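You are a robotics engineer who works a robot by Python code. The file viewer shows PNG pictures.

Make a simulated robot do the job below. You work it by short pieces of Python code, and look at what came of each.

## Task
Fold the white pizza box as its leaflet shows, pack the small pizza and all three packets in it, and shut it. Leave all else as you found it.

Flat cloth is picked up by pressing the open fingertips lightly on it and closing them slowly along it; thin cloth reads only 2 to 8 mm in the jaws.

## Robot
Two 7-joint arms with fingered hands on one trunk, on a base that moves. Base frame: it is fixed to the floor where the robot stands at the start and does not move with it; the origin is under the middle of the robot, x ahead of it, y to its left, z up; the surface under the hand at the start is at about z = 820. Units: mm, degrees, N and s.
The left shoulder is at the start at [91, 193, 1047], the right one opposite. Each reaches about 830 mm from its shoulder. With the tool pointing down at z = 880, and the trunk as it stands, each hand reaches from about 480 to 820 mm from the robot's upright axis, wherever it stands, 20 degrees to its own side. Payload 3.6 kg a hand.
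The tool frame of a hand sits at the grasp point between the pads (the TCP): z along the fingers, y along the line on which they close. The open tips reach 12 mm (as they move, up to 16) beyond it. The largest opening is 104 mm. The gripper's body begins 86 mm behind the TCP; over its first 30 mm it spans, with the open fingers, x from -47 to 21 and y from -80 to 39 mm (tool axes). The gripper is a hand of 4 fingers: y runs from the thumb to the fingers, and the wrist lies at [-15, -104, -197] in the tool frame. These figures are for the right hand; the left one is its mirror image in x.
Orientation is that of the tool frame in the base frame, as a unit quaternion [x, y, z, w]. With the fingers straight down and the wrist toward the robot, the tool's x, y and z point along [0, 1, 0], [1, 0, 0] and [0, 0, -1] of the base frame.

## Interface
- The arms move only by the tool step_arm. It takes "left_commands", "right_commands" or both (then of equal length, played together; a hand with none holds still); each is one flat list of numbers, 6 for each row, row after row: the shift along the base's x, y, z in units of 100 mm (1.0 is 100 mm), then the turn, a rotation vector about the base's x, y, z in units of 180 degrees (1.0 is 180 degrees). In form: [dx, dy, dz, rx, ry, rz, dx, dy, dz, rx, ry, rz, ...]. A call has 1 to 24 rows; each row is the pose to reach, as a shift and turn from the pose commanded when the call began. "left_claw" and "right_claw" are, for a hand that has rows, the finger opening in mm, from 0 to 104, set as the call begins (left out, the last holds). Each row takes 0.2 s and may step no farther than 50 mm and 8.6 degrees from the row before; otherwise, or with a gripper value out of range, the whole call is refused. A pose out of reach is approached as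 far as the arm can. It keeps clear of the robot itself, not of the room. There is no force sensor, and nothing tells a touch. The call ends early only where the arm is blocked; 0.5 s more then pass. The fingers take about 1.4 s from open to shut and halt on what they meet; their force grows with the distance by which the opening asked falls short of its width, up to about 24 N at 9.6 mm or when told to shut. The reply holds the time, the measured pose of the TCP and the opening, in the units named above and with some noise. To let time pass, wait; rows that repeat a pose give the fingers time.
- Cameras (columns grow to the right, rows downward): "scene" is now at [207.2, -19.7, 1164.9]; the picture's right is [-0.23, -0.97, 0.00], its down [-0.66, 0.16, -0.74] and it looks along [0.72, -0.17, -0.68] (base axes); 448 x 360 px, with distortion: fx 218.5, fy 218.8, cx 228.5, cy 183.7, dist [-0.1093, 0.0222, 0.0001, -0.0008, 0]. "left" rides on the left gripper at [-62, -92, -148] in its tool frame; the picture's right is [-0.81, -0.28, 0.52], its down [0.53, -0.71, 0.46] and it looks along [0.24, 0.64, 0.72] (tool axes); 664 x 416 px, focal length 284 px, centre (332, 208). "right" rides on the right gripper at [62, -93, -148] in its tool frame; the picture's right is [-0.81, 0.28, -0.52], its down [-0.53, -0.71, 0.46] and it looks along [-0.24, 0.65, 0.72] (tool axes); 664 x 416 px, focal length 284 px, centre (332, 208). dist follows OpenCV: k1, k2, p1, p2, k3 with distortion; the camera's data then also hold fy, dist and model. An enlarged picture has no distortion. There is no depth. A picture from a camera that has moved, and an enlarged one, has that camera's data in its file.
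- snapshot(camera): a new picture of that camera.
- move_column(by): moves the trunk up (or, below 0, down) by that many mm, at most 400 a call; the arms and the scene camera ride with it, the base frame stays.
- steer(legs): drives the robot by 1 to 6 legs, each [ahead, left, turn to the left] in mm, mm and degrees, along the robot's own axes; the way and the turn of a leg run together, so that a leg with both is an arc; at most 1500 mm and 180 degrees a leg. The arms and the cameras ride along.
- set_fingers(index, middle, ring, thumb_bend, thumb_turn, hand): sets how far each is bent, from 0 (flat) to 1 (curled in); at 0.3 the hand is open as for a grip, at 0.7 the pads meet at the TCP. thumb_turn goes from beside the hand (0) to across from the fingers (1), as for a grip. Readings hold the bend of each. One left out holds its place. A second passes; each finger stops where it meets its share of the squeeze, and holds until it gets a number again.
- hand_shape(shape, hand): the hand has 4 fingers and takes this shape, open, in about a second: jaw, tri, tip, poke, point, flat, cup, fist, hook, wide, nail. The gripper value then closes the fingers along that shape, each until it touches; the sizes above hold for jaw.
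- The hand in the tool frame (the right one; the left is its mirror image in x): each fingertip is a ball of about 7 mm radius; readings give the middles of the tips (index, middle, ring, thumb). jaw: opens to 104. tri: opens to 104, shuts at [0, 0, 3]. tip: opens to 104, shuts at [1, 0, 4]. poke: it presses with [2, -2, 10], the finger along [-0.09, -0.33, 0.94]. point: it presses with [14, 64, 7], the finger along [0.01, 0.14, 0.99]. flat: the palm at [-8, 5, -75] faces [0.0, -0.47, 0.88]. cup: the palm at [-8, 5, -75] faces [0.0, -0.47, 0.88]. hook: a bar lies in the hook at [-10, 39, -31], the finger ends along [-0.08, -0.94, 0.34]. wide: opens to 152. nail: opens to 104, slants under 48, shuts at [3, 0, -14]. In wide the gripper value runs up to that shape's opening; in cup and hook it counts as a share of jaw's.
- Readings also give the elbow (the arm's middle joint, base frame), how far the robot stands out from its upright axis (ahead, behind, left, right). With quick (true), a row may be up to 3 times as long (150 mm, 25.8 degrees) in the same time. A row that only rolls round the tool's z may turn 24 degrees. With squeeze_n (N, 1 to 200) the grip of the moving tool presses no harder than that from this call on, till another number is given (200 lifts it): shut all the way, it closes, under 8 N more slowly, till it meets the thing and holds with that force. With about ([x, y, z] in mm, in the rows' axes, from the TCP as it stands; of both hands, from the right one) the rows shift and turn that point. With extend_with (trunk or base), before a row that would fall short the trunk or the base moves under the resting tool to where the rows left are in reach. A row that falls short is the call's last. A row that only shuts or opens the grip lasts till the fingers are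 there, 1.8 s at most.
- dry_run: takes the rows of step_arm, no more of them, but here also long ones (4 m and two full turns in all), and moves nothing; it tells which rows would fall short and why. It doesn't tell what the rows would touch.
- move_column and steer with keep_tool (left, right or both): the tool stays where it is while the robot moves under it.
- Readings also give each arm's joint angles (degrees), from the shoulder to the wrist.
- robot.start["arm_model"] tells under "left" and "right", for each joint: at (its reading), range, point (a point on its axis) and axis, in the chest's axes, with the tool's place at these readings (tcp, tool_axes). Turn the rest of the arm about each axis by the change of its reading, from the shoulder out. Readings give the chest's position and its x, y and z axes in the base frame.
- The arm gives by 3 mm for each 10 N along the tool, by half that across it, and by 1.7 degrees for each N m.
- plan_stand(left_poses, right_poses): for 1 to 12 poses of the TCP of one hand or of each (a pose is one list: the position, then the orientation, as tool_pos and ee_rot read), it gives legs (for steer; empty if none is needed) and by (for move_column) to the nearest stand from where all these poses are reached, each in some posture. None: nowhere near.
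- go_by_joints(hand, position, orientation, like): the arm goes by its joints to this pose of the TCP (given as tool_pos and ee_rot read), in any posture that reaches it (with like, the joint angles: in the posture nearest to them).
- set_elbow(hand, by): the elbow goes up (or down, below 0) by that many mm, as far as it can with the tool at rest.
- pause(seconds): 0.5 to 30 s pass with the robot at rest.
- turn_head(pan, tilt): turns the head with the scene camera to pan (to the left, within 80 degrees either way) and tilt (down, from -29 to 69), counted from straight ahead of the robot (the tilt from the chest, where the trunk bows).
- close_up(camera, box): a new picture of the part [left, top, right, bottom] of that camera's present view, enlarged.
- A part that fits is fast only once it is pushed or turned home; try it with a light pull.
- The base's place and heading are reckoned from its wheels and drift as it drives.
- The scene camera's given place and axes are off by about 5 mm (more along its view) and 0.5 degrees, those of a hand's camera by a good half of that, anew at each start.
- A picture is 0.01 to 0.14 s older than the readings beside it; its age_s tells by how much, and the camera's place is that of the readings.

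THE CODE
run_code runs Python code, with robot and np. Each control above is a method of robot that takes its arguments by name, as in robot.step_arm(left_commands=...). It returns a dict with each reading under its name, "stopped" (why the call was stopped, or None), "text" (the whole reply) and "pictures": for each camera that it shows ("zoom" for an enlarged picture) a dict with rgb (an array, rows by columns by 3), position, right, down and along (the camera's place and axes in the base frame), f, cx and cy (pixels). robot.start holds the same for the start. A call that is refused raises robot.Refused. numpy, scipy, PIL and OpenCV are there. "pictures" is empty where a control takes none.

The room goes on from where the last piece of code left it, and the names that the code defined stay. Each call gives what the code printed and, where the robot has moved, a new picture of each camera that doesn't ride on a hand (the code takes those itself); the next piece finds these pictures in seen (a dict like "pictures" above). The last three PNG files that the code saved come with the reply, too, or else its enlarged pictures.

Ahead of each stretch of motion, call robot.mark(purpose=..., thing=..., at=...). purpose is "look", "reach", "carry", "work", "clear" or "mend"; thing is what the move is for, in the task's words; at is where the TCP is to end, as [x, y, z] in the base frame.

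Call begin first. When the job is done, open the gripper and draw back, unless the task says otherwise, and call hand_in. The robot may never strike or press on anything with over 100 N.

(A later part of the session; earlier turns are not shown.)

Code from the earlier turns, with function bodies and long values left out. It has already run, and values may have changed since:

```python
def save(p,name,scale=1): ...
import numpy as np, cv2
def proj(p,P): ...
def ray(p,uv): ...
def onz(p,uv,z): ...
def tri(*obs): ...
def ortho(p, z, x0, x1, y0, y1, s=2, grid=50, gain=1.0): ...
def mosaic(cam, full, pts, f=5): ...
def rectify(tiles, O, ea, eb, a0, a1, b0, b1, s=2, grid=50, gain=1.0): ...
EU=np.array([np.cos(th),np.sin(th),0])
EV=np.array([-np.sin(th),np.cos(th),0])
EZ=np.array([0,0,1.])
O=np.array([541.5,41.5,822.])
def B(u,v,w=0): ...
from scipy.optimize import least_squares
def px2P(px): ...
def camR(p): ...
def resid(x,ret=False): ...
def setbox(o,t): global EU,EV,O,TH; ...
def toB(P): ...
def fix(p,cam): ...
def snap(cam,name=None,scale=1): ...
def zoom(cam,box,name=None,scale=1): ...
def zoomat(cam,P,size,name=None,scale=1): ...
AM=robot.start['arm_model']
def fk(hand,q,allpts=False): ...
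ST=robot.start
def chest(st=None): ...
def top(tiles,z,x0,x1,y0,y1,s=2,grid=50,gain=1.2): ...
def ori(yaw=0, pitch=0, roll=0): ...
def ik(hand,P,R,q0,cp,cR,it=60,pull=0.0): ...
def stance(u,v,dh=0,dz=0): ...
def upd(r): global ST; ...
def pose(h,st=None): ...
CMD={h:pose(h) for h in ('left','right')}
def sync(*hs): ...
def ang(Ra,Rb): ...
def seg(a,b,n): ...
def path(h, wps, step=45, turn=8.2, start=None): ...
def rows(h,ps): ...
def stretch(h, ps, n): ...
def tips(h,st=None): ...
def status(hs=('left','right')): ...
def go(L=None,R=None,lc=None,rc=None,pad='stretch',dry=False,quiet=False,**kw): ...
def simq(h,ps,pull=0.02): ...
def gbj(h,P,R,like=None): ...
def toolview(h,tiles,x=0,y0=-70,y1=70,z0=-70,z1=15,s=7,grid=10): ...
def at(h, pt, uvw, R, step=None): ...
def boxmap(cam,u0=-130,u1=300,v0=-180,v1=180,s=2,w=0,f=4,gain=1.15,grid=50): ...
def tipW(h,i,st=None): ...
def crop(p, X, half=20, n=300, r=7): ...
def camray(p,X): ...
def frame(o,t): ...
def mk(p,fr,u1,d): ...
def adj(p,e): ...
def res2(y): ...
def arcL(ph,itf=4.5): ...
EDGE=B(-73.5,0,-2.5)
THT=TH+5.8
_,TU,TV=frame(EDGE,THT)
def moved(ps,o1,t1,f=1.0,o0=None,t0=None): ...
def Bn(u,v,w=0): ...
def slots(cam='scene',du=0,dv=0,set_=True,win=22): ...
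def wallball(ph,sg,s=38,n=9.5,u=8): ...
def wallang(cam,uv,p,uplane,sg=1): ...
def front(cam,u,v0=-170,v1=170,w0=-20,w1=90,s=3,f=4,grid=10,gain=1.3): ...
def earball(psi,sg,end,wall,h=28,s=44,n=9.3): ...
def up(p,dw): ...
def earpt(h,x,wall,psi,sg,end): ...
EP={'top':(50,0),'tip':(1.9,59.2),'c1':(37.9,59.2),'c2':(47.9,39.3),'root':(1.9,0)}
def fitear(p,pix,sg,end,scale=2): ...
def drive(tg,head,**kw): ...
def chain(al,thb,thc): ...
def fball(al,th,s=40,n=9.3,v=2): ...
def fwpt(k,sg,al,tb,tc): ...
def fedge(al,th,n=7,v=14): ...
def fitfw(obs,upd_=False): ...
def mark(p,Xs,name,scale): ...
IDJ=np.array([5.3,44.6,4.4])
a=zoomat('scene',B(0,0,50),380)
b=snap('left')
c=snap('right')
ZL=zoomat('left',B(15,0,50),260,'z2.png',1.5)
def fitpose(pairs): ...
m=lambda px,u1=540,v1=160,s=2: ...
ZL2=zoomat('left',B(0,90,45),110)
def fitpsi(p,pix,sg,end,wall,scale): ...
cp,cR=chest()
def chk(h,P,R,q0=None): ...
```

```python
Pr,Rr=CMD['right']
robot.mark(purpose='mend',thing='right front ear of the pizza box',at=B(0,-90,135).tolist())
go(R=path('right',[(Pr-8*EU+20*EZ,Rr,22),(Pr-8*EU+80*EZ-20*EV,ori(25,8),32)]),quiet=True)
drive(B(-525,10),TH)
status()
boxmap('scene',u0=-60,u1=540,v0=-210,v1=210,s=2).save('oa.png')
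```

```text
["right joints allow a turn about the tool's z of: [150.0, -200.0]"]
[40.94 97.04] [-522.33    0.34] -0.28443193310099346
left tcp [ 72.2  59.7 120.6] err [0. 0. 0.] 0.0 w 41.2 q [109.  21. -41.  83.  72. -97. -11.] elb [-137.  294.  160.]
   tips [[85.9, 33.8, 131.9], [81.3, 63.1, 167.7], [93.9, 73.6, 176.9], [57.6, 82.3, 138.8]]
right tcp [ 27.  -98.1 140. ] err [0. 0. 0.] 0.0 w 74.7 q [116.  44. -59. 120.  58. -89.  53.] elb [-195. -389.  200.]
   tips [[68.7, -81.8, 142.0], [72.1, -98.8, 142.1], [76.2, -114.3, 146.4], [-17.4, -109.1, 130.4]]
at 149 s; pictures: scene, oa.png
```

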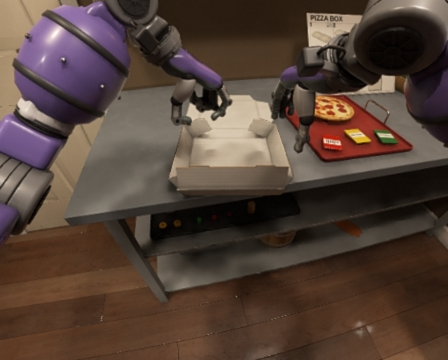

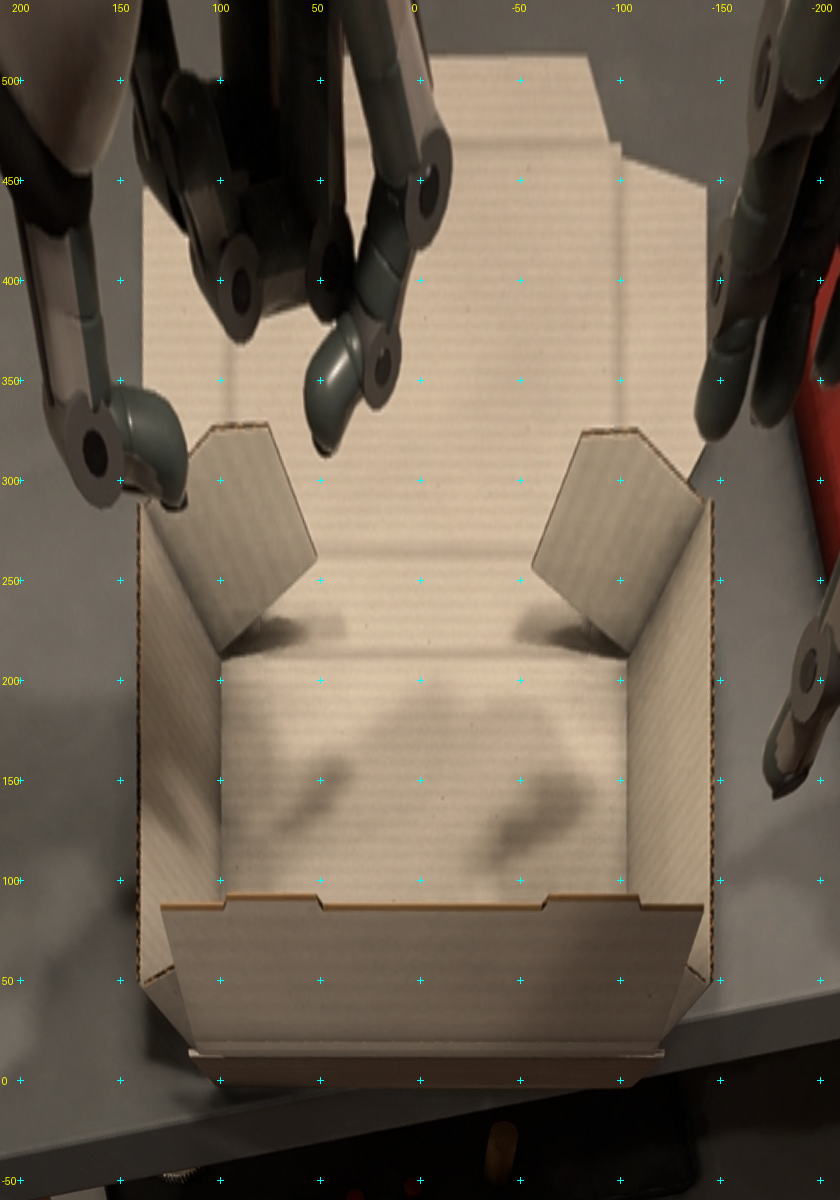

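```python
m=lambda px,u1=540,v1=210,s=2:(u1-px[1]/s,v1-px[0]/s)
EDGE=B(4.9,0,-2.5); THT=TH+11.2; _,TU,TV=frame(EDGE,THT)
fitpose([((511.5,-80.8),m((587,55))),((467.8,-98.1),m((621,143))),((444.9,-140.5),m((706.5,187))),((210.5,101.7),m((221,658))),((210.5,-101.7),m((627,658)))])
LH=ori(-55,0); RE=ori(80,-5,20)
Lp=path('left',[(B(140,35,70),LH,45),(B(148,33,0),LH,25),(B(148,33,-14),LH,5)])
Rp=path('right',[at('right',IDJ,(42,-73,105),RE,40),at('right',IDJ,(36,-73,43),RE,22)])
simq('left',Lp); simq('right',Rp)
go(Lp,Rp,pad='hold')
Rp=path('right',[at('right',IDJ,(14,-72,43),RE,12),at('right',IDJ,(-11,-76,42),RE,9)]); Rp+=[Rp[-1]]*2
Rp+=path('right',[at('right',IDJ,(24,-73,46),RE,18),at('right',IDJ,(40,-70,125),RE,28)],start=Rp[-1])
go(R=Rp)
ZR=zoomat('left',B(0,-80,45),130,'z1.png',1.3); a=zoomat('scene',B(0,0,50),380,'z2.png',2)
```

```text
shift [ 0.9 -2.1 -0. ] res [-0.2  0.2  0.1 -0.  -0.8  0.3  0.5 -0.   0.3 -0.4]
edge at u 4.3 vs table -11.2
left end q [101.  16. -48.  65.  65. -73. -21.] min margin 25 max err 0.0 elbow [-145.  264.  114.]
right end q [113.  32. -62.  66. 107. -94. -37.] min margin 14 max err 0.0 elbow [-160. -331.  176.]
["left joints allow a turn about the tool's z of: [30.0, -130.0]", "right joints allow a turn about the tool's z of: [180.0, -30.0]"]
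left tcp [149.5  32.1  -5.6] err [ 1.5 -0.9  8.4] 0.8 w 40.4 q [100.  14. -44.  65.  62. -75. -22.] elb [-142.  256.  108.]
   tips [[163.7, 9.9, 8.4], [155.1, 40.0, 41.5], [166.2, 52.3, 50.6], [132.0, 54.7, 9.7]]
right tcp [  32.3 -119.2   49.3] err [-2.4 -1.5  0.1] 0.1 w 74.7 q [110.  31. -56.  67. 103. -97. -36.] elb [-160. -327.  162.]
   tips [[33.1, -74.6, 43.7], [48.9, -78.7, 38.1], [65.3, -80.8, 36.4], [23.1, -165.0, 50.1]]
["right joints allow a turn about the tool's z of: [170.0, -30.0]"]
right tcp [  36.2 -113.7  130.8] err [-2.5  1.  -0.4] 0.1 w 74.6 q [ 119.   28.  -54.   62.  105. -104.  -33.] elb [-145. -311.  205.]
   tips [[36.9, -68.8, 125.5], [52.9, -73.2, 119.6], [69.2, -75.3, 117.9], [27.1, -159.5, 131.6]]
at 154 s; pictures: scene, z1.png, z2.png
```

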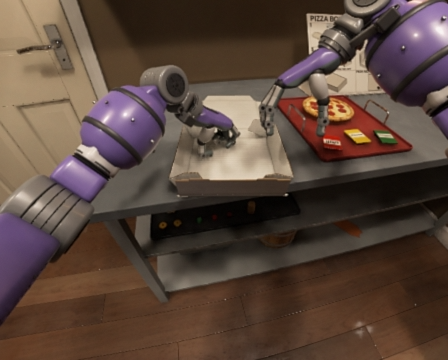

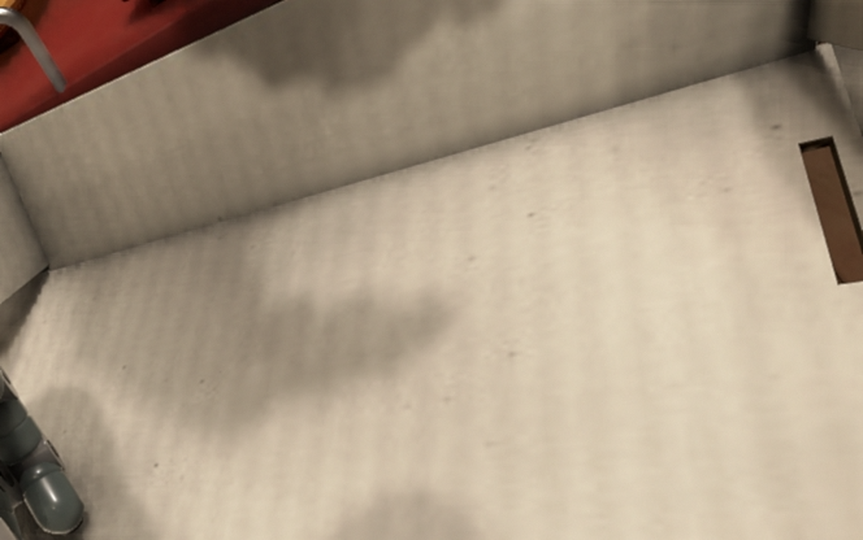

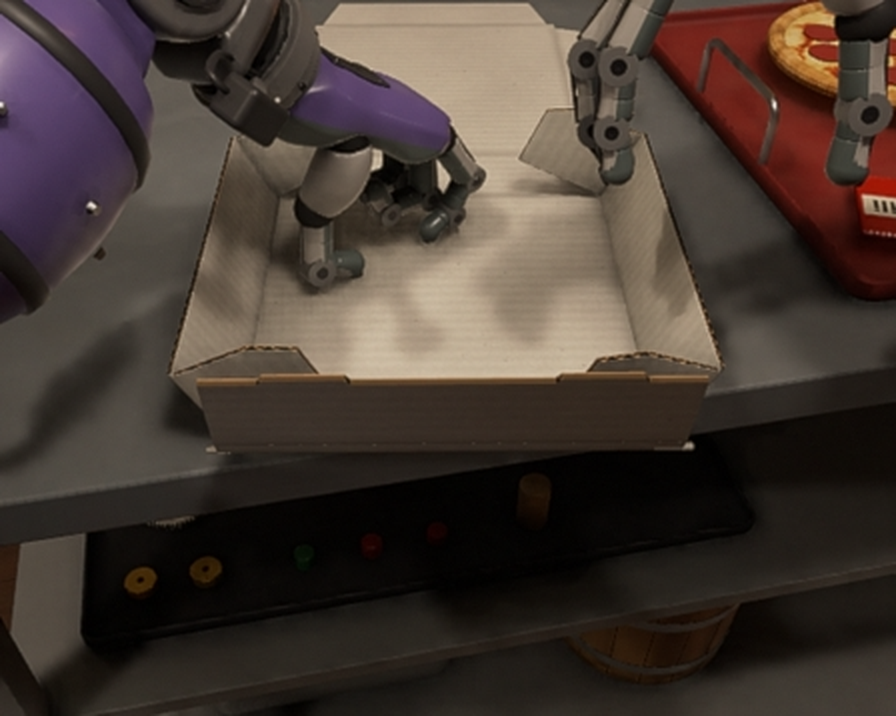

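```python
fitear(a,dict(top=(723,369),c1=(599,359),c2=(648,353)),-1,'f'); fitear(a,dict(top=(171,372),c1=(298,350),c2=(247,347)),1,'f')
z=fitfw([(a,2,dict(BL=(206,450),BR=(695,447),DL=(197,381),DR=(711,379)))])
def fit2(p,pix,sc):
    f=lambda z: np.concatenate([proj(p,fwpt(k[0],1 if k[1]=='L' else -1,z[0],z[1]/2,z[1]/2))-np.array(v)/sc for k,v in pix.items()])
    s=least_squares(f,[60,40]); print('outer %.1f top %.1f rms %.1f'%(*s.x,np.sqrt(np.mean(s.fun**2)))); return s.x
z=fit2(a,dict(BL=(206,450),BR=(695,447),DL=(197,381),DR=(711,379)),2); print(toB(fwpt('D',1,z[0],z[1]/2,z[1]/2)))
snap('right','r.png',1.3)
```

```text
wall 66.2 ear 82.1 rms 0.5
wall 64.7 ear 88.5 rms 0.3
outer 79.4 top 112.8 dv -0.7 du -51.6 dw 7.2 rms 10.1
outer 44.2 top 32.7 rms 0.8
[-52.03  96.5   88.75]
at 154 s; pictures: r.png
```

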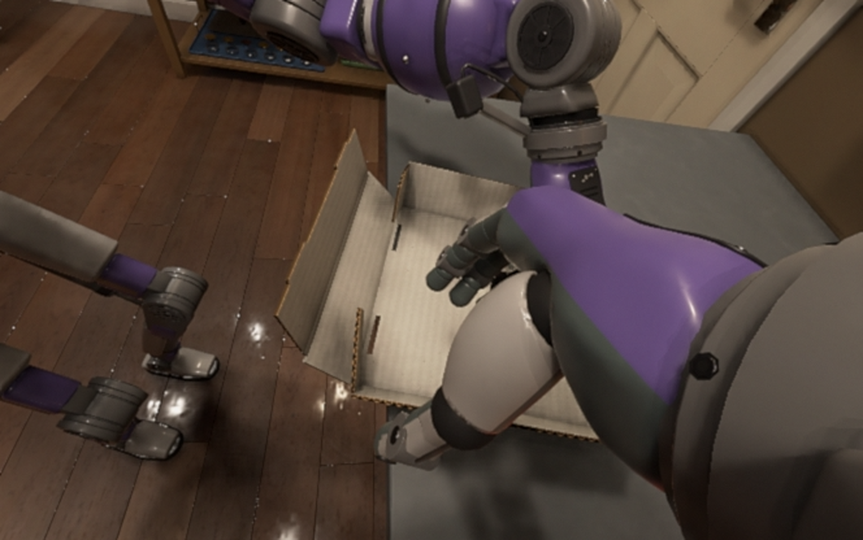

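```python
PIN=np.array([0,0,3.5])
def pinchpt(al,th,s=36,v=-4):
    A,Bp,C,d=chain(al,th/2,th/2); X=C+s*d; return (X[0],v,X[1])
RP=ori(0,8); p0=pinchpt(44.2,32.7)
Rp=path('right',[(B(-10,-60,145),ori(40,3,8),40),at('right',PIN,(p0[0]-7,-4,p0[2]+45),RP,40),at('right',PIN,p0,RP,16)])
simq('right',Rp)
robot.mark(purpose='reach',thing='inner wall of the pizza box',at=Rp[-1][0].tolist())
go(R=Rp,rc=36)
zoomat('right',B(*p0),130,'z1.png',1.3)
go(R=[CMD['right']],rc=0)
print(ST['right_fingertips']); zoomat('right',B(*p0),130,'z2.png',1.3)
```

```text
right end q [ 127.   28.  -84.  130.   51. -102.   96.] min margin 8 max err 0.0 elbow [-146. -305.  236.]
["right joints allow a turn about the tool's z of: [80.0, -250.0]"]
right tcp [-51.4  -3.4  80. ] err [-1.9  0.6  1. ] 0.2 w 36.2 q [ 128.   28.  -85.  131.   51. -102.   97.] elb [-145. -306.  238.]
   tips [[-26.3, 2.5, 79.9], [-25.8, -15.3, 79.6], [-25.4, -30.0, 83.4], [-76.8, -3.2, 73.5]]
["right joints allow a turn about the tool's z of: [80.0, -250.0]"]
right tcp [-51.2  -3.8  80.3] err [-1.7  0.2  1.3] 0.5 w 0.6 q [ 128.   28.  -85.  131.   51. -102.   96.] elb [-145. -306.  238.]
   tips [[-47.0, -2.1, 78.7], [-46.5, -15.1, 77.3], [-47.9, -30.7, 79.9], [-60.3, -3.7, 77.0]]
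[[1.7, 4.0, 2.2], [-11.3, 4.2, 3.8], [-27.0, 3.1, 1.1], [0.1, -9.5, 2.0]]
at 160 s; pictures: scene, z1.png, z2.png
```

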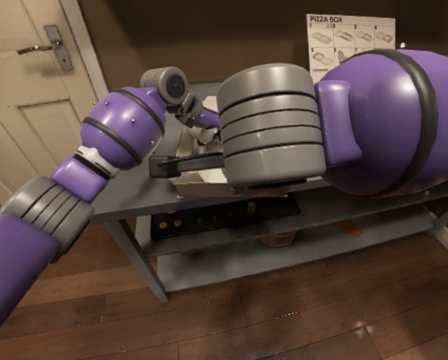

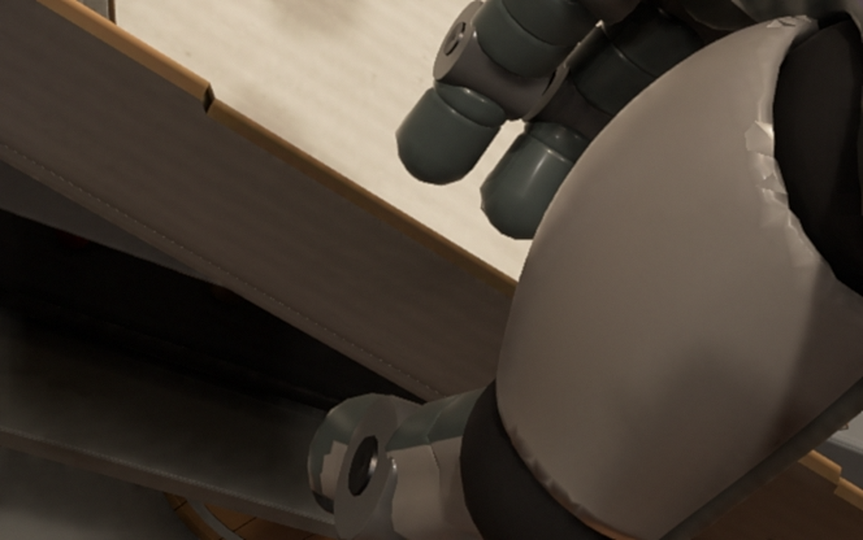

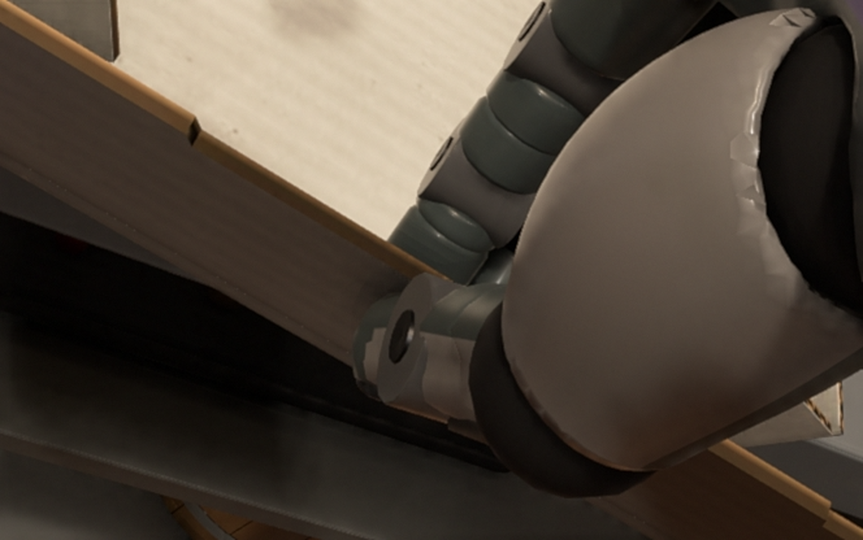

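```python
PIN=np.array([0,-2.,2.8])
sched=((43,42,3),(42,52,-3),(40,63,-10),(37,76,-17),(34,89,-24),(30,102,-31),(26,115,-38))
Rp=[at('right',PIN,pinchpt(al,th,38.5),ori(0,pt)) for al,th,pt in sched]
robot.mark(purpose='work',thing='inner wall of the pizza box',at=Rp[-1][0].tolist())
go(R=Rp[:4]); status(['left'])
b=snap('left','l.png',1.3); c=snap('right','r.png',1.3)
```

```text
["right joints allow a turn about the tool's z of: [80.0, -150.0]"]
right tcp [-29.4  -3.7  76.9] err [-3.7  0.3  3.2] 0.3 w 0.0 q [126.  25. -78. 106.  75. -97.  78.] elb [-140. -296.  234.]
   tips [[-28.4, 7.2, 74.4], [-28.4, -15.1, 72.6], [-27.2, -30.6, 76.2], [-40.2, -2.5, 76.8]]
left tcp [149.3  31.3  -6. ] err [ 1.3 -1.7  8. ] 1.1 w 40.4 q [ 99.  14. -44.  65.  62. -75. -22.] elb [-146.  257.  112.]
   tips [[164.1, 9.2, 8.2], [154.7, 39.4, 41.1], [165.8, 51.7, 50.1], [131.7, 53.7, 8.7]]
at 161 s; pictures: scene, l.png, r.png
```

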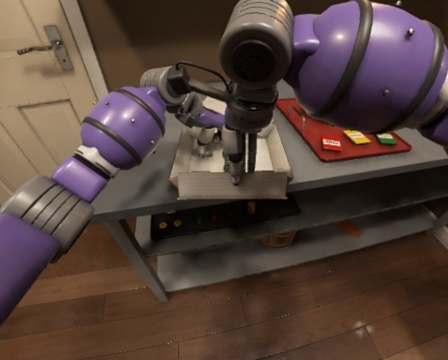

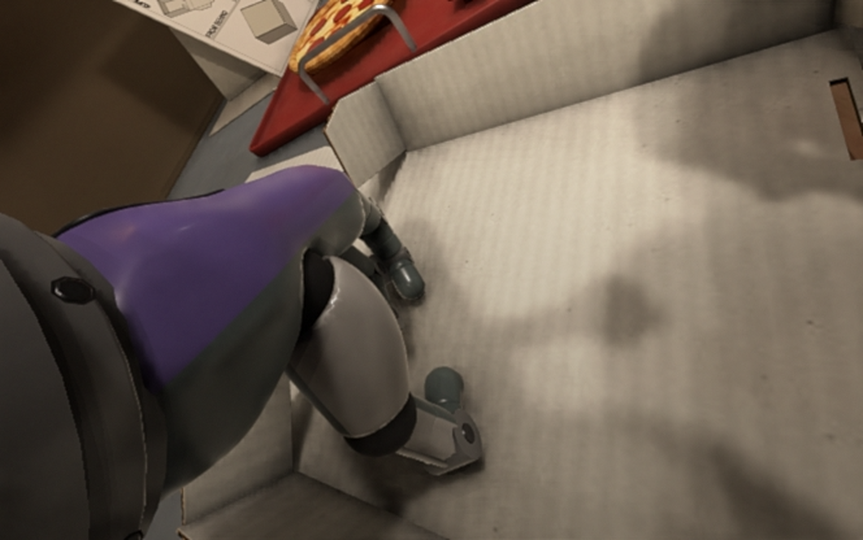

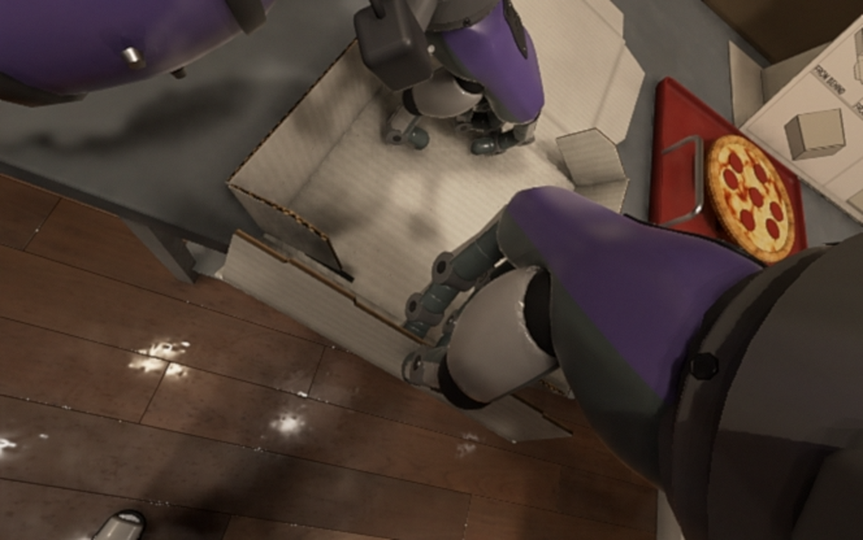

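```python
Rp2=[(P+1.5*EU-2.5*EZ,R) for P,R in Rp[4:]]
go(R=Rp2); status(['left'])
a=zoomat('scene',B(-10,0,50),380,'z1.png',2); c=snap('right','r.png',1.3)
```

```text
["right joints allow a turn about the tool's z of: [30.0, -110.0]"]
right tcp [-15.4  -2.7  53.8] err [-2.3  1.3  3.2] 0.6 w 0.0 q [ 123.   18.  -77.   83.   87. -101.   63.] elb [-129. -263.  219.]
   tips [[-13.3, 3.2, 49.2], [-14.7, -14.6, 47.9], [-12.6, -29.4, 50.5], [-23.2, -3.9, 57.3]]
left tcp [149.2  31.4  -6. ] err [ 1.2 -1.6  8. ] 1.1 w 40.8 q [ 99.  15. -44.  65.  62. -75. -22.] elb [-147.  257.  110.]
   tips [[164.0, 9.3, 8.2], [154.6, 39.5, 41.1], [165.7, 51.8, 50.1], [130.9, 53.4, 8.8]]
at 162 s; pictures: scene, z1.png, r.png
```

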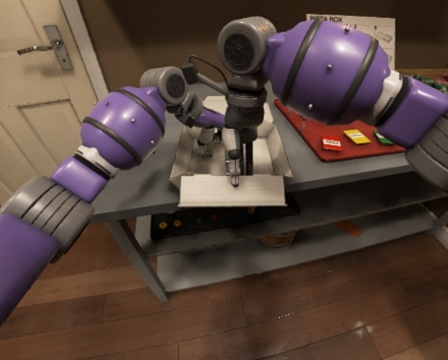

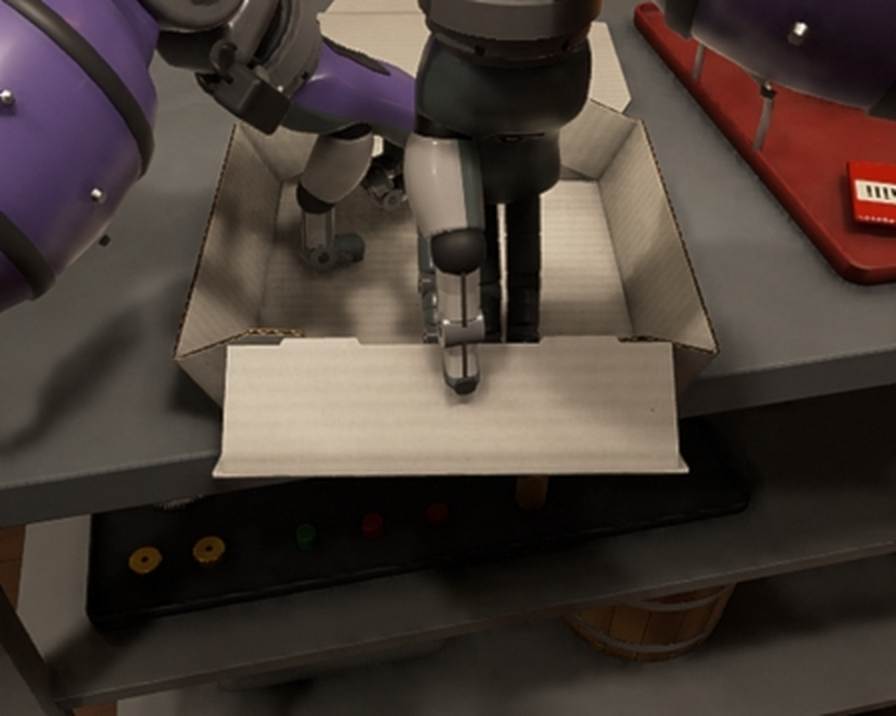

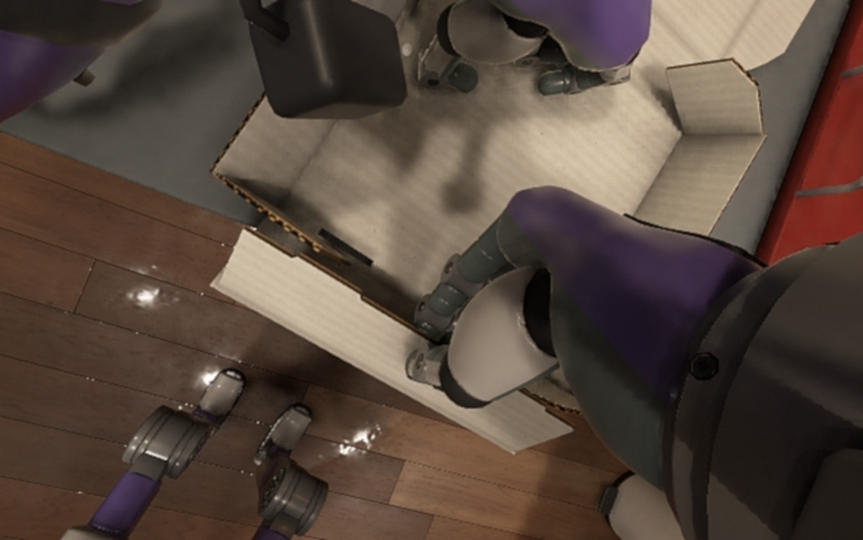

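```python
z=fit2(a,dict(BL=(214,474),BR=(689,470),DL=(227,346),DR=(671,342)),2)
zoomat('scene',B(-45,98,28),60,'z1.png',2); zoomat('right',B(-45,98,28),60,'z2.png',1.3)
upd(robot.pause(seconds=3)); status(['right'])
```

```text
outer 25.2 top 111.4 rms 1.2
right tcp [-15.4  -2.6  53.4] err [-2.3  1.4  2.8] 0.7 w 0.0 q [ 123.   19.  -77.   83.   87. -101.   63.] elb [-129. -263.  219.]
   tips [[-14.2, 2.3, 49.0], [-14.9, -11.5, 47.5], [-14.6, -31.7, 50.3], [-23.9, -3.4, 58.4]]
at 165 s; pictures: scene, z1.png, z2.png
```

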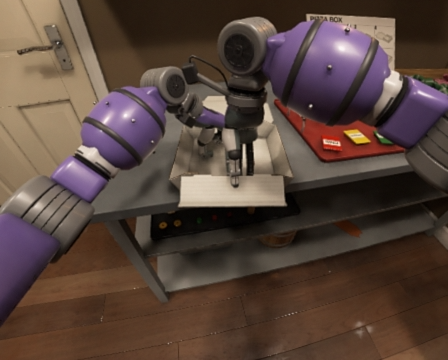

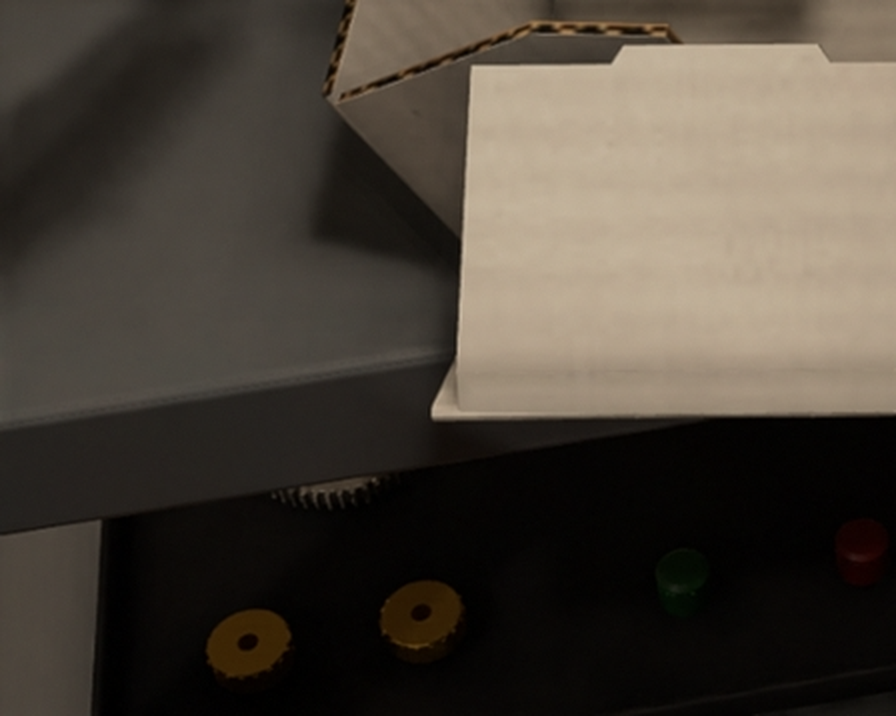

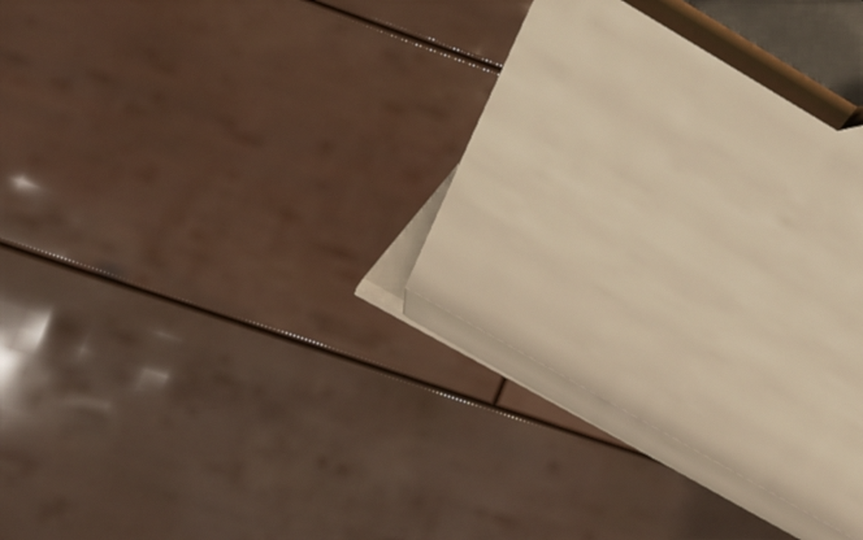

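```python
status()
```

```text
left tcp [149.3  31.3  -6.2] err [ 1.3 -1.7  7.8] 1.1 w 40.8 q [ 99.  14. -44.  65.  62. -75. -22.] elb [-146.  259.  111.]
   tips [[164.0, 9.2, 8.0], [154.7, 39.4, 40.9], [165.8, 51.7, 49.9], [130.0, 51.6, 8.7]]
right tcp [-15.4  -2.6  53.4] err [-2.3  1.4  2.8] 0.7 w 0.0 q [ 123.   19.  -77.   83.   87. -101.   63.] elb [-129. -263.  219.]
   tips [[-14.2, 2.3, 49.0], [-14.9, -11.5, 47.5], [-14.6, -31.7, 50.3], [-23.9, -3.4, 58.4]]
at 165 s; pictures: none, as the robot has not moved
```

```python
p=snap('scene','s.png',2.5); pl=snap('left','l.png',1.6); pr=snap('right','r.png',1.6)
```

```text
at 165 s; pictures: s.png, l.png, r.png
```

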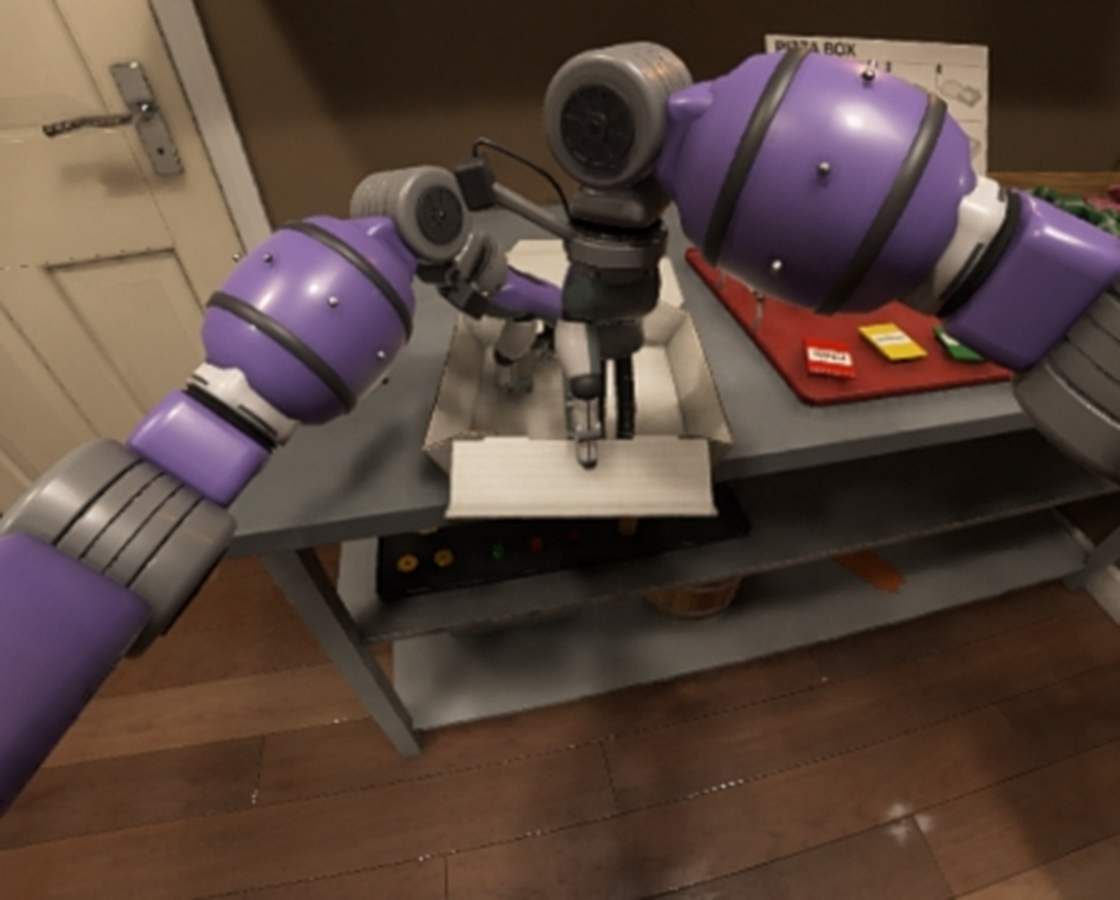

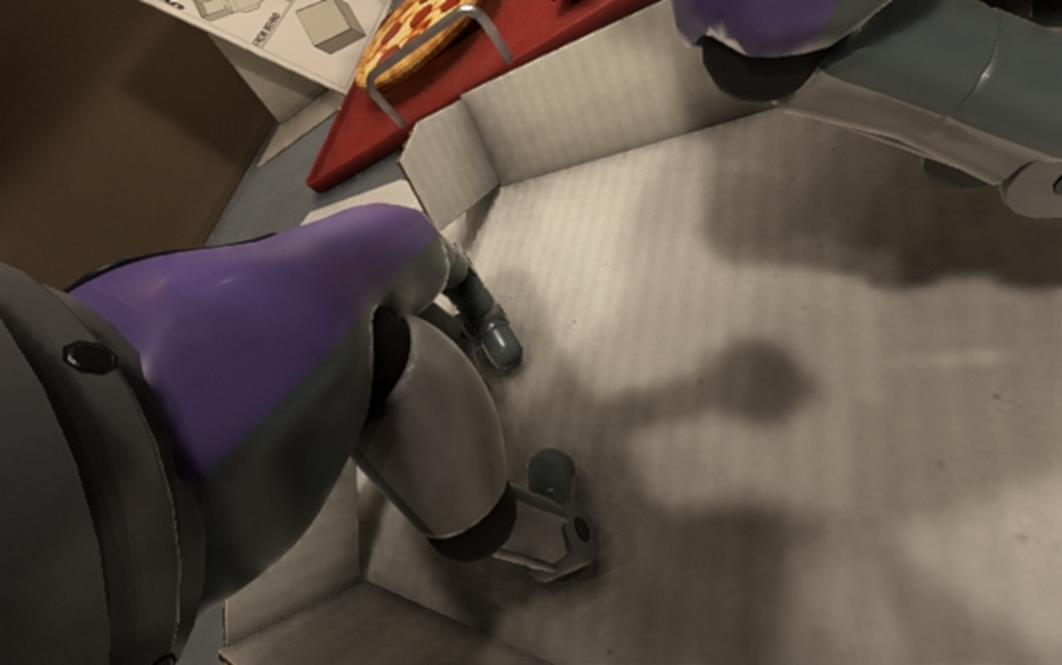

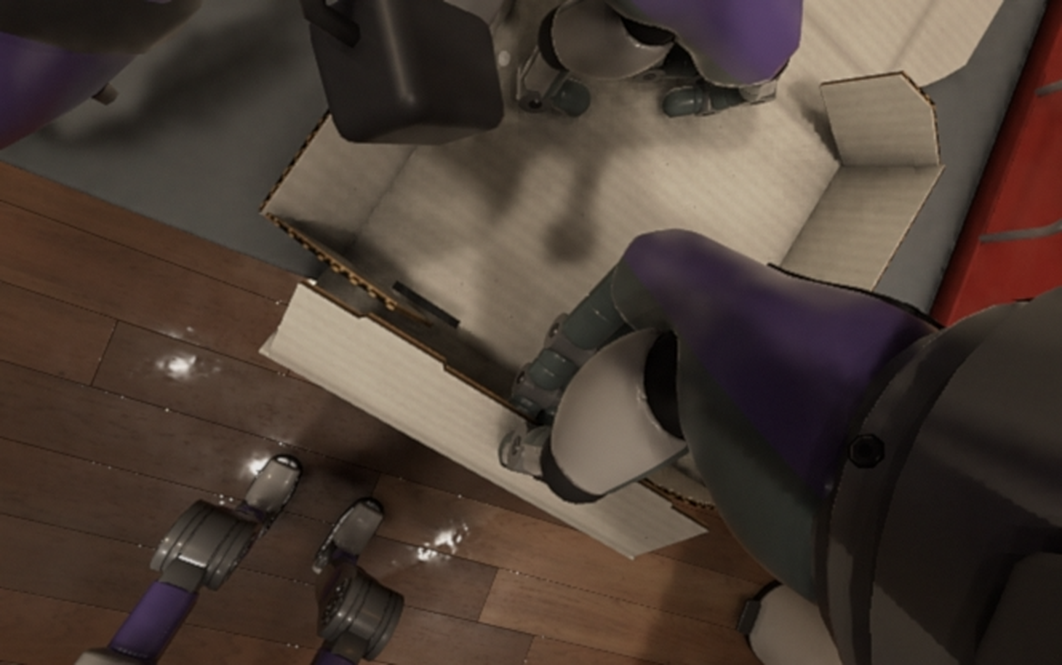

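```python
print(np.array(AM['right']['range']).round(0).tolist())
cp,cR=chest()
print(toB(cp), ST.keys())
for yaw in (0,10,20):
  for roll in (0,-15,15):
    for pit in (35,45,55):
        P,R=at('right',[0,-32,2],(-9,-4,36),ori(yaw,pit,roll))
        print(yaw,roll,pit,end=' '); chk('right',P,R)
```

```text
[[-66.0, 170.0], [-23.0, 147.0], [-147.0, 147.0], [2.0, 144.0], [-164.0, 164.0], [-115.0, 115.0], [-172.0, 172.0]]
[-449.51    8.18  237.35] dict_keys(['stopped', 'text', 't', 'left_tool_pos', 'left_ee_rot', 'left_grip_width', 'left_shape', 'left_bend', 'left_fingertips', 'left_joint angles', 'left_elbow', 'right_tool_pos', 'right_ee_rot', 'right_grip_width', 'right_shape', 'right_bend', 'right_fingertips', 'right_joint angles', 'right_elbow', 'trunk travel left (down, up)', 'robot x, y, heading', 'stands out', 'chest position', 'chest axes', 'head pan, tilt', 'pictures'])
0 0 35 right [16. -4. 56.] [ 114.   28.  -94.  130.    5. -101.   94.] err 0.0 margin 14 elb [-151. -307.  168.]
0 0 45 right [12. -4. 60.] [ 107.   28.  -95.  131.  -13. -103.   91.] err 0.0 margin 12 elb [-161. -306.  133.]
0 0 55 right [ 8. -4. 63.] [  99.   28.  -95.  130.  -31. -102.   88.] err 0.0 margin 13 elb [-177. -306.   95.]
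0 -15 35 right [16. -3. 56.] [ 127.   15. -106.  122.   18. -113.  101.] err 0.0 margin 2 elb [-126. -242.  227.]
0 -15 45 right [12. -3. 60.] [ 129.   12. -114.  124.   11. -115.  109.] err 27.8 margin 0 elb [-123. -223.  235.]
0 -15 55 right [ 8. -3. 63.] [  95.   18.  -91.  123.  -37. -114.   72.] err 0.0 margin 1 elb [-172. -253.   69.]
0 15 35 right [16. -5. 56.] [103.  39. -84. 133.  -1. -82.  94.] err 0.0 margin 11 elb [-192. -358.  129.]
0 15 45 right [12. -5. 60.] [ 97.  39. -86. 134. -17. -82.  95.] err 0.0 margin 10 elb [-203. -359.  105.]
0 15 55 right [ 8. -5. 63.] [ 92.  39. -89. 133. -34. -81.  96.] err 0.0 margin 11 elb [-216. -359.   85.]
10 0 35 right [16.  0. 56.] [109.  34. -89. 132.   3. -88.  86.] err 0.0 margin 12 elb [-172. -338.  151.]
10 0 45 right [12. -0. 60.] [103.  35. -91. 134. -14. -88.  87.] err 0.0 margin 10 elb [-183. -341.  123.]
10 0 55 right [ 7. -1. 63.] [ 97.  36. -93. 133. -32. -87.  88.] err 0.0 margin 11 elb [-197. -344.   97.]
10 -15 35 right [16.  1. 56.] [ 120.   23. -100.  127.    8. -105.   88.] err 0.0 margin 10 elb [-138. -281.  192.]
10 -15 45 right [12.  0. 60.] [ 112.   23. -100.  129.  -10. -108.   86.] err 0.0 margin 7 elb [-146. -283.  153.]
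10 -15 55 right [ 7. -1. 63.] [ 103.   24.  -99.  128.  -30. -108.   82.] err 0.0 margin 7 elb [-162. -287.  108.]
10 15 35 right [16. -0. 56.] [ 99.  44. -79. 133.   3. -66.  87.] err 0.0 margin 11 elb [-214. -382.  123.]
10 15 45 right [12. -1. 60.] [ 93.  45. -80. 134. -15. -65.  91.] err 0.0 margin 10 elb [-228. -386.  102.]
10 15 55 right [ 8. -2. 63.] [ 88.  45. -82. 133. -34. -62.  96.] err 0.0 margin 11 elb [-243. -388.   83.]
20 0 35 right [15.  5. 56.] [105.  40. -84. 132.   5. -73.  79.] err 0.0 margin 12 elb [-193. -365.  141.]
20 0 45 right [11.  3. 60.] [100.  42. -86. 134. -13. -71.  83.] err 0.0 margin 10 elb [-208. -372.  118.]
20 0 55 right [ 7.  2. 63.] [ 94.  43. -88. 134. -32. -70.  89.] err 0.0 margin 10 elb [-223. -376.   96.]
20 -15 35 right [14.  5. 56.] [114.  30. -94. 131.   3. -93.  79.] err 0.0 margin 13 elb [-156. -316.  167.]
20 -15 45 right [11.  4. 60.] [107.  31. -95. 132. -14. -94.  80.] err 0.0 margin 12 elb [-167. -322.  135.]
20 -15 55 right [ 7.  2. 63.] [100.  32. -96. 132. -32. -93.  81.] err 0.0 margin 12 elb [-183. -326.  104.]
20 15 35 right [15.  4. 56.] [ 96.  48. -73. 130.  10. -51.  78.] err 0.0 margin 14 elb [-231. -398.  119.]
20 15 45 right [11.  3. 60.] [ 88.  49. -72. 132.  -9. -47.  85.] err 0.0 margin 12 elb [-251. -403.   97.]
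20 15 55 right [ 7.  1. 63.] [ 80.  49. -71. 131. -31. -43.  94.] err 0.0 margin 13 elb [-271. -405.   74.]
at 165 s; pictures: none, as the robot has not moved
```

```python
print(toB(CMD['right'][0]+CMD['right'][1]@np.array(PIN)), pinchpt(25,111,38.5), toB(pose('right')[0]+pose('right')[1]@np.array(PIN)))
wp=[at('right',PIN,pinchpt(15,124,38.5),ori(0,-40),6),at('right',PIN,pinchpt(2,141,38.5),ori(0,-44),6)]
for w in wp: chk('right',w[0],w[1]); print('cam',toB(w[0]+w[1]@np.array([62,-93,-148])).round())
print('lcam',toB(pl['position']).round())
go(R=path('right',wp),dry=True);
```

```text
[-16.37  -4.    49.64] (np.float64(-20.824970493554797), -4, np.float64(53.796829630831624)) [-18.72  -2.58  52.47]
right [-20.  -4.  45.] [128.  19. -87.  82.  94. -96.  63.] err 0.0 margin 19 elb [-131. -261.  240.]
cam [  4.  58. 218.]
right [-20.  -4.  31.] [126.  18. -87.  78.  96. -96.  60.] err 0.0 margin 19 elb [-128. -253.  231.]
cam [ 16.  58. 202.]
lcam [ 49.  71. 137.]
5 rows; every row is in reach
right fingertips at the last pose, as now bent (base frame): [[455.0, 81.0, 848.0], [447.0, 69.0, 847.0], [439.0, 51.0, 850.0], [444.0, 80.0, 858.0]]
at 165 s; pictures: scene
```

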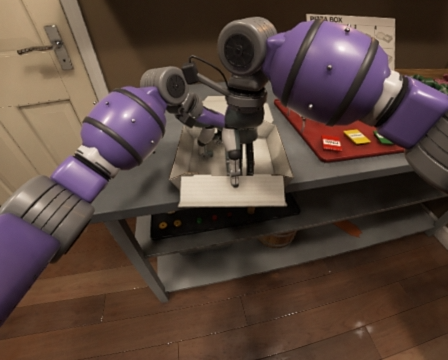

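```python
def off(p,du=0,dv=0,dw=0): return (p[0]+du,p[1]+dv,p[2]+dw)
wp=[at('right',PIN,off(pinchpt(15,124,38.5),4,0,-4),ori(0,-39.5),6),at('right',PIN,off(pinchpt(5,137,38.5),4,0,-4),ori(0,-41),6)]
robot.mark(purpose='work',thing='inner front wall of the pizza box',at=wp[-1][0].tolist())
go(R=path('right',wp));
upd(robot.pause(seconds=4)); status()
p=snap('scene','s.png',2.5); pr=snap('right','r.png',1.6)
```

```text
["right joints allow a turn about the tool's z of: [30.0, -110.0]"]
right tcp [-18.5  -3.2  31.2] err [-2.2  0.8  1.2] 0.7 w 0.0 q [ 122.   18.  -79.   80.   89. -100.   62.] elb [-127. -255.  209.]
   tips [[-18.3, 4.9, 27.0], [-18.5, -13.0, 25.7], [-16.3, -28.1, 28.7], [-26.1, -3.1, 35.0]]
left tcp [149.5  31.2  -6.2] err [ 1.5 -1.8  7.8] 1.0 w 41.4 q [100.  14. -44.  65.  62. -75. -22.] elb [-144.  257.  108.]
   tips [[164.2, 9.0, 7.9], [154.9, 39.2, 40.9], [166.0, 51.5, 49.9], [131.0, 53.5, 8.0]]
right tcp [-18.6  -2.8  30.8] err [-2.3  1.2  0.8] 0.7 w 0.0 q [ 122.   18.  -79.   80.   89. -100.   62.] elb [-127. -255.  209.]
   tips [[-17.1, 4.0, 26.0], [-17.8, -14.5, 25.2], [-14.6, -28.3, 27.6], [-25.9, -3.2, 34.7]]
at 171 s; pictures: scene, s.png, r.png
```

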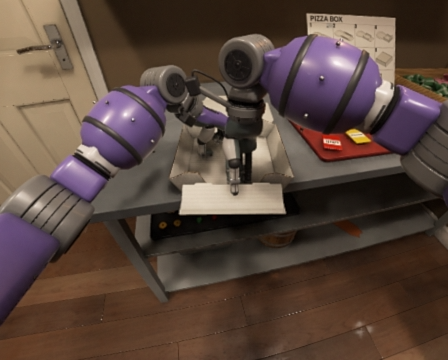

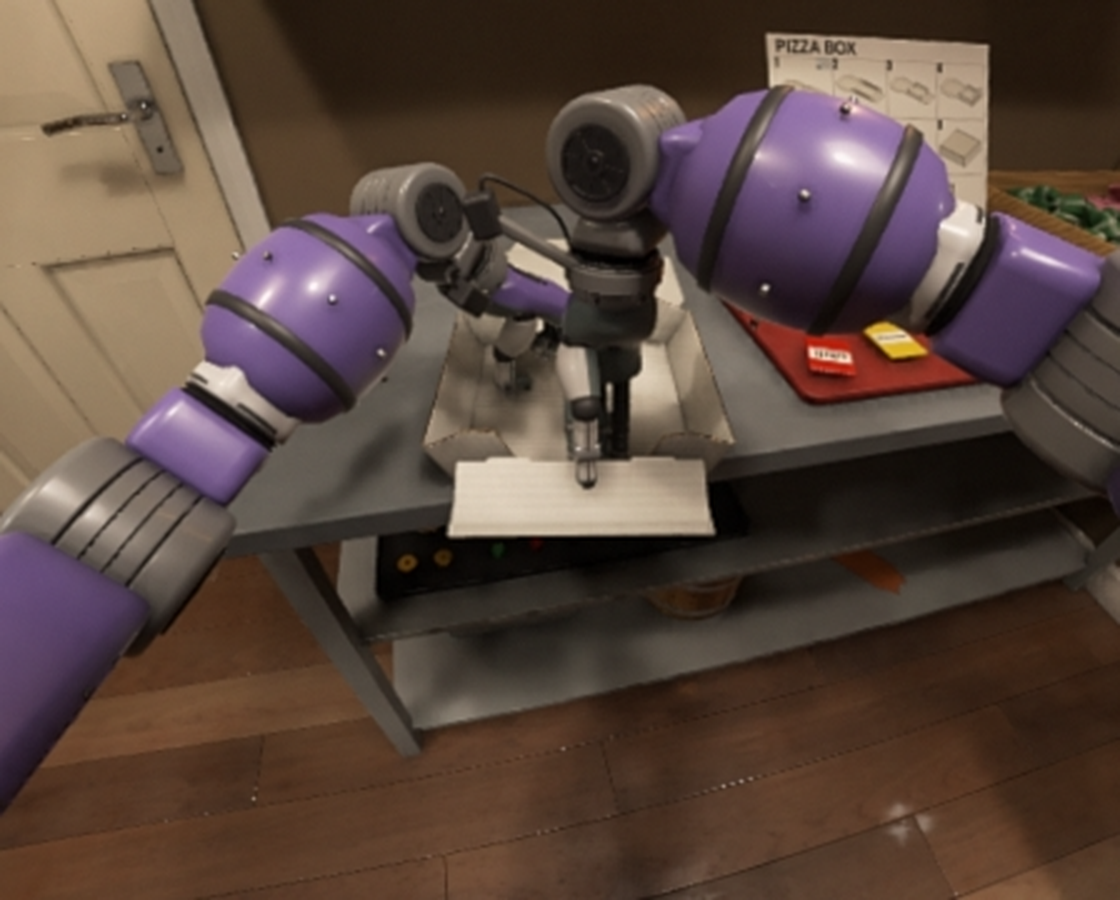

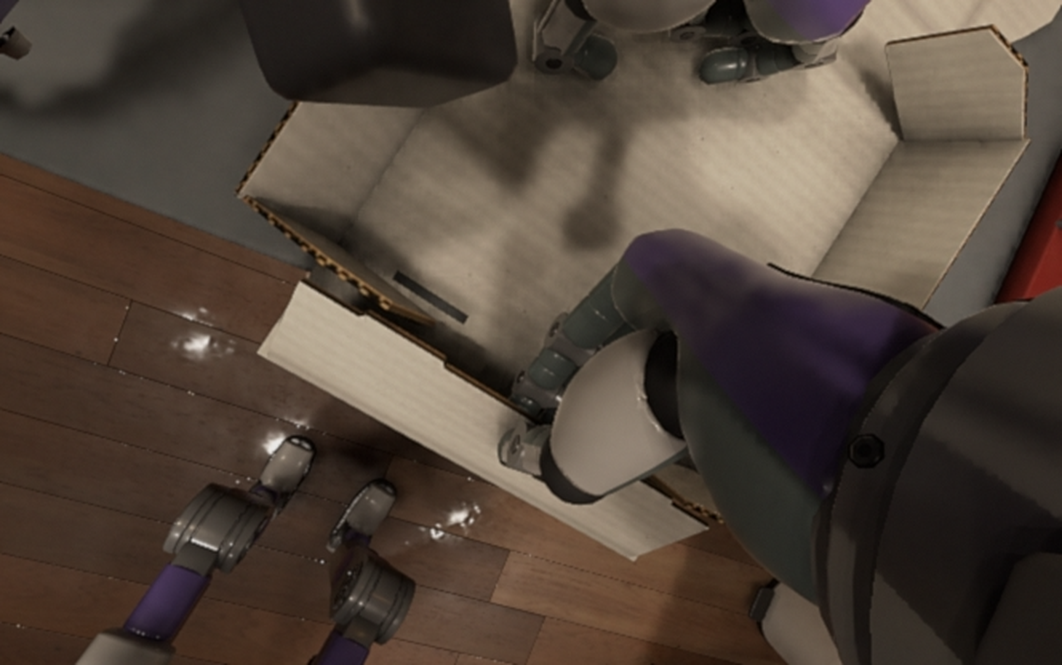

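```python
wp=[at('right',PIN,off(pinchpt(a,138-a,38.5),d,0,0),ori(0,pt),12) for a,d,pt in ((18,0,-40),(33,0,-39),(48,0,-38),(64,0,-38))]
robot.mark(purpose='work',thing='front wall of the pizza box',at=wp[-1][0].tolist())
go(R=path('right',wp)); status(['left'])
p=snap('scene','s.png',2.5); pr=snap('right','r.png',1.6); z=zoomat('scene',B(0,0,50),300,'z.png',2)
```

```text
["right joints allow a turn about the tool's z of: [30.0, -100.0]"]
right tcp [ 8.5 -4.1 79.4] err [-1.4 -0.1  1. ] 0.4 w 0.0 q [ 126.   16.  -77.   74.   88. -103.   58.] elb [-124. -242.  236.]
   tips [[10.4, 2.2, 74.5], [9.6, -15.7, 73.9], [12.7, -32.1, 77.3], [0.9, -4.4, 82.9]]
left tcp [149.6  30.9  -6.3] err [ 1.6 -2.1  7.7] 1.0 w 40.5 q [100.  15. -44.  65.  62. -75. -22.] elb [-143.  259.  107.]
   tips [[164.5, 8.9, 7.9], [155.2, 39.1, 40.7], [166.2, 51.5, 49.7], [130.1, 52.4, 9.2]]
at 173 s; pictures: scene, s.png, r.png, z.png
```

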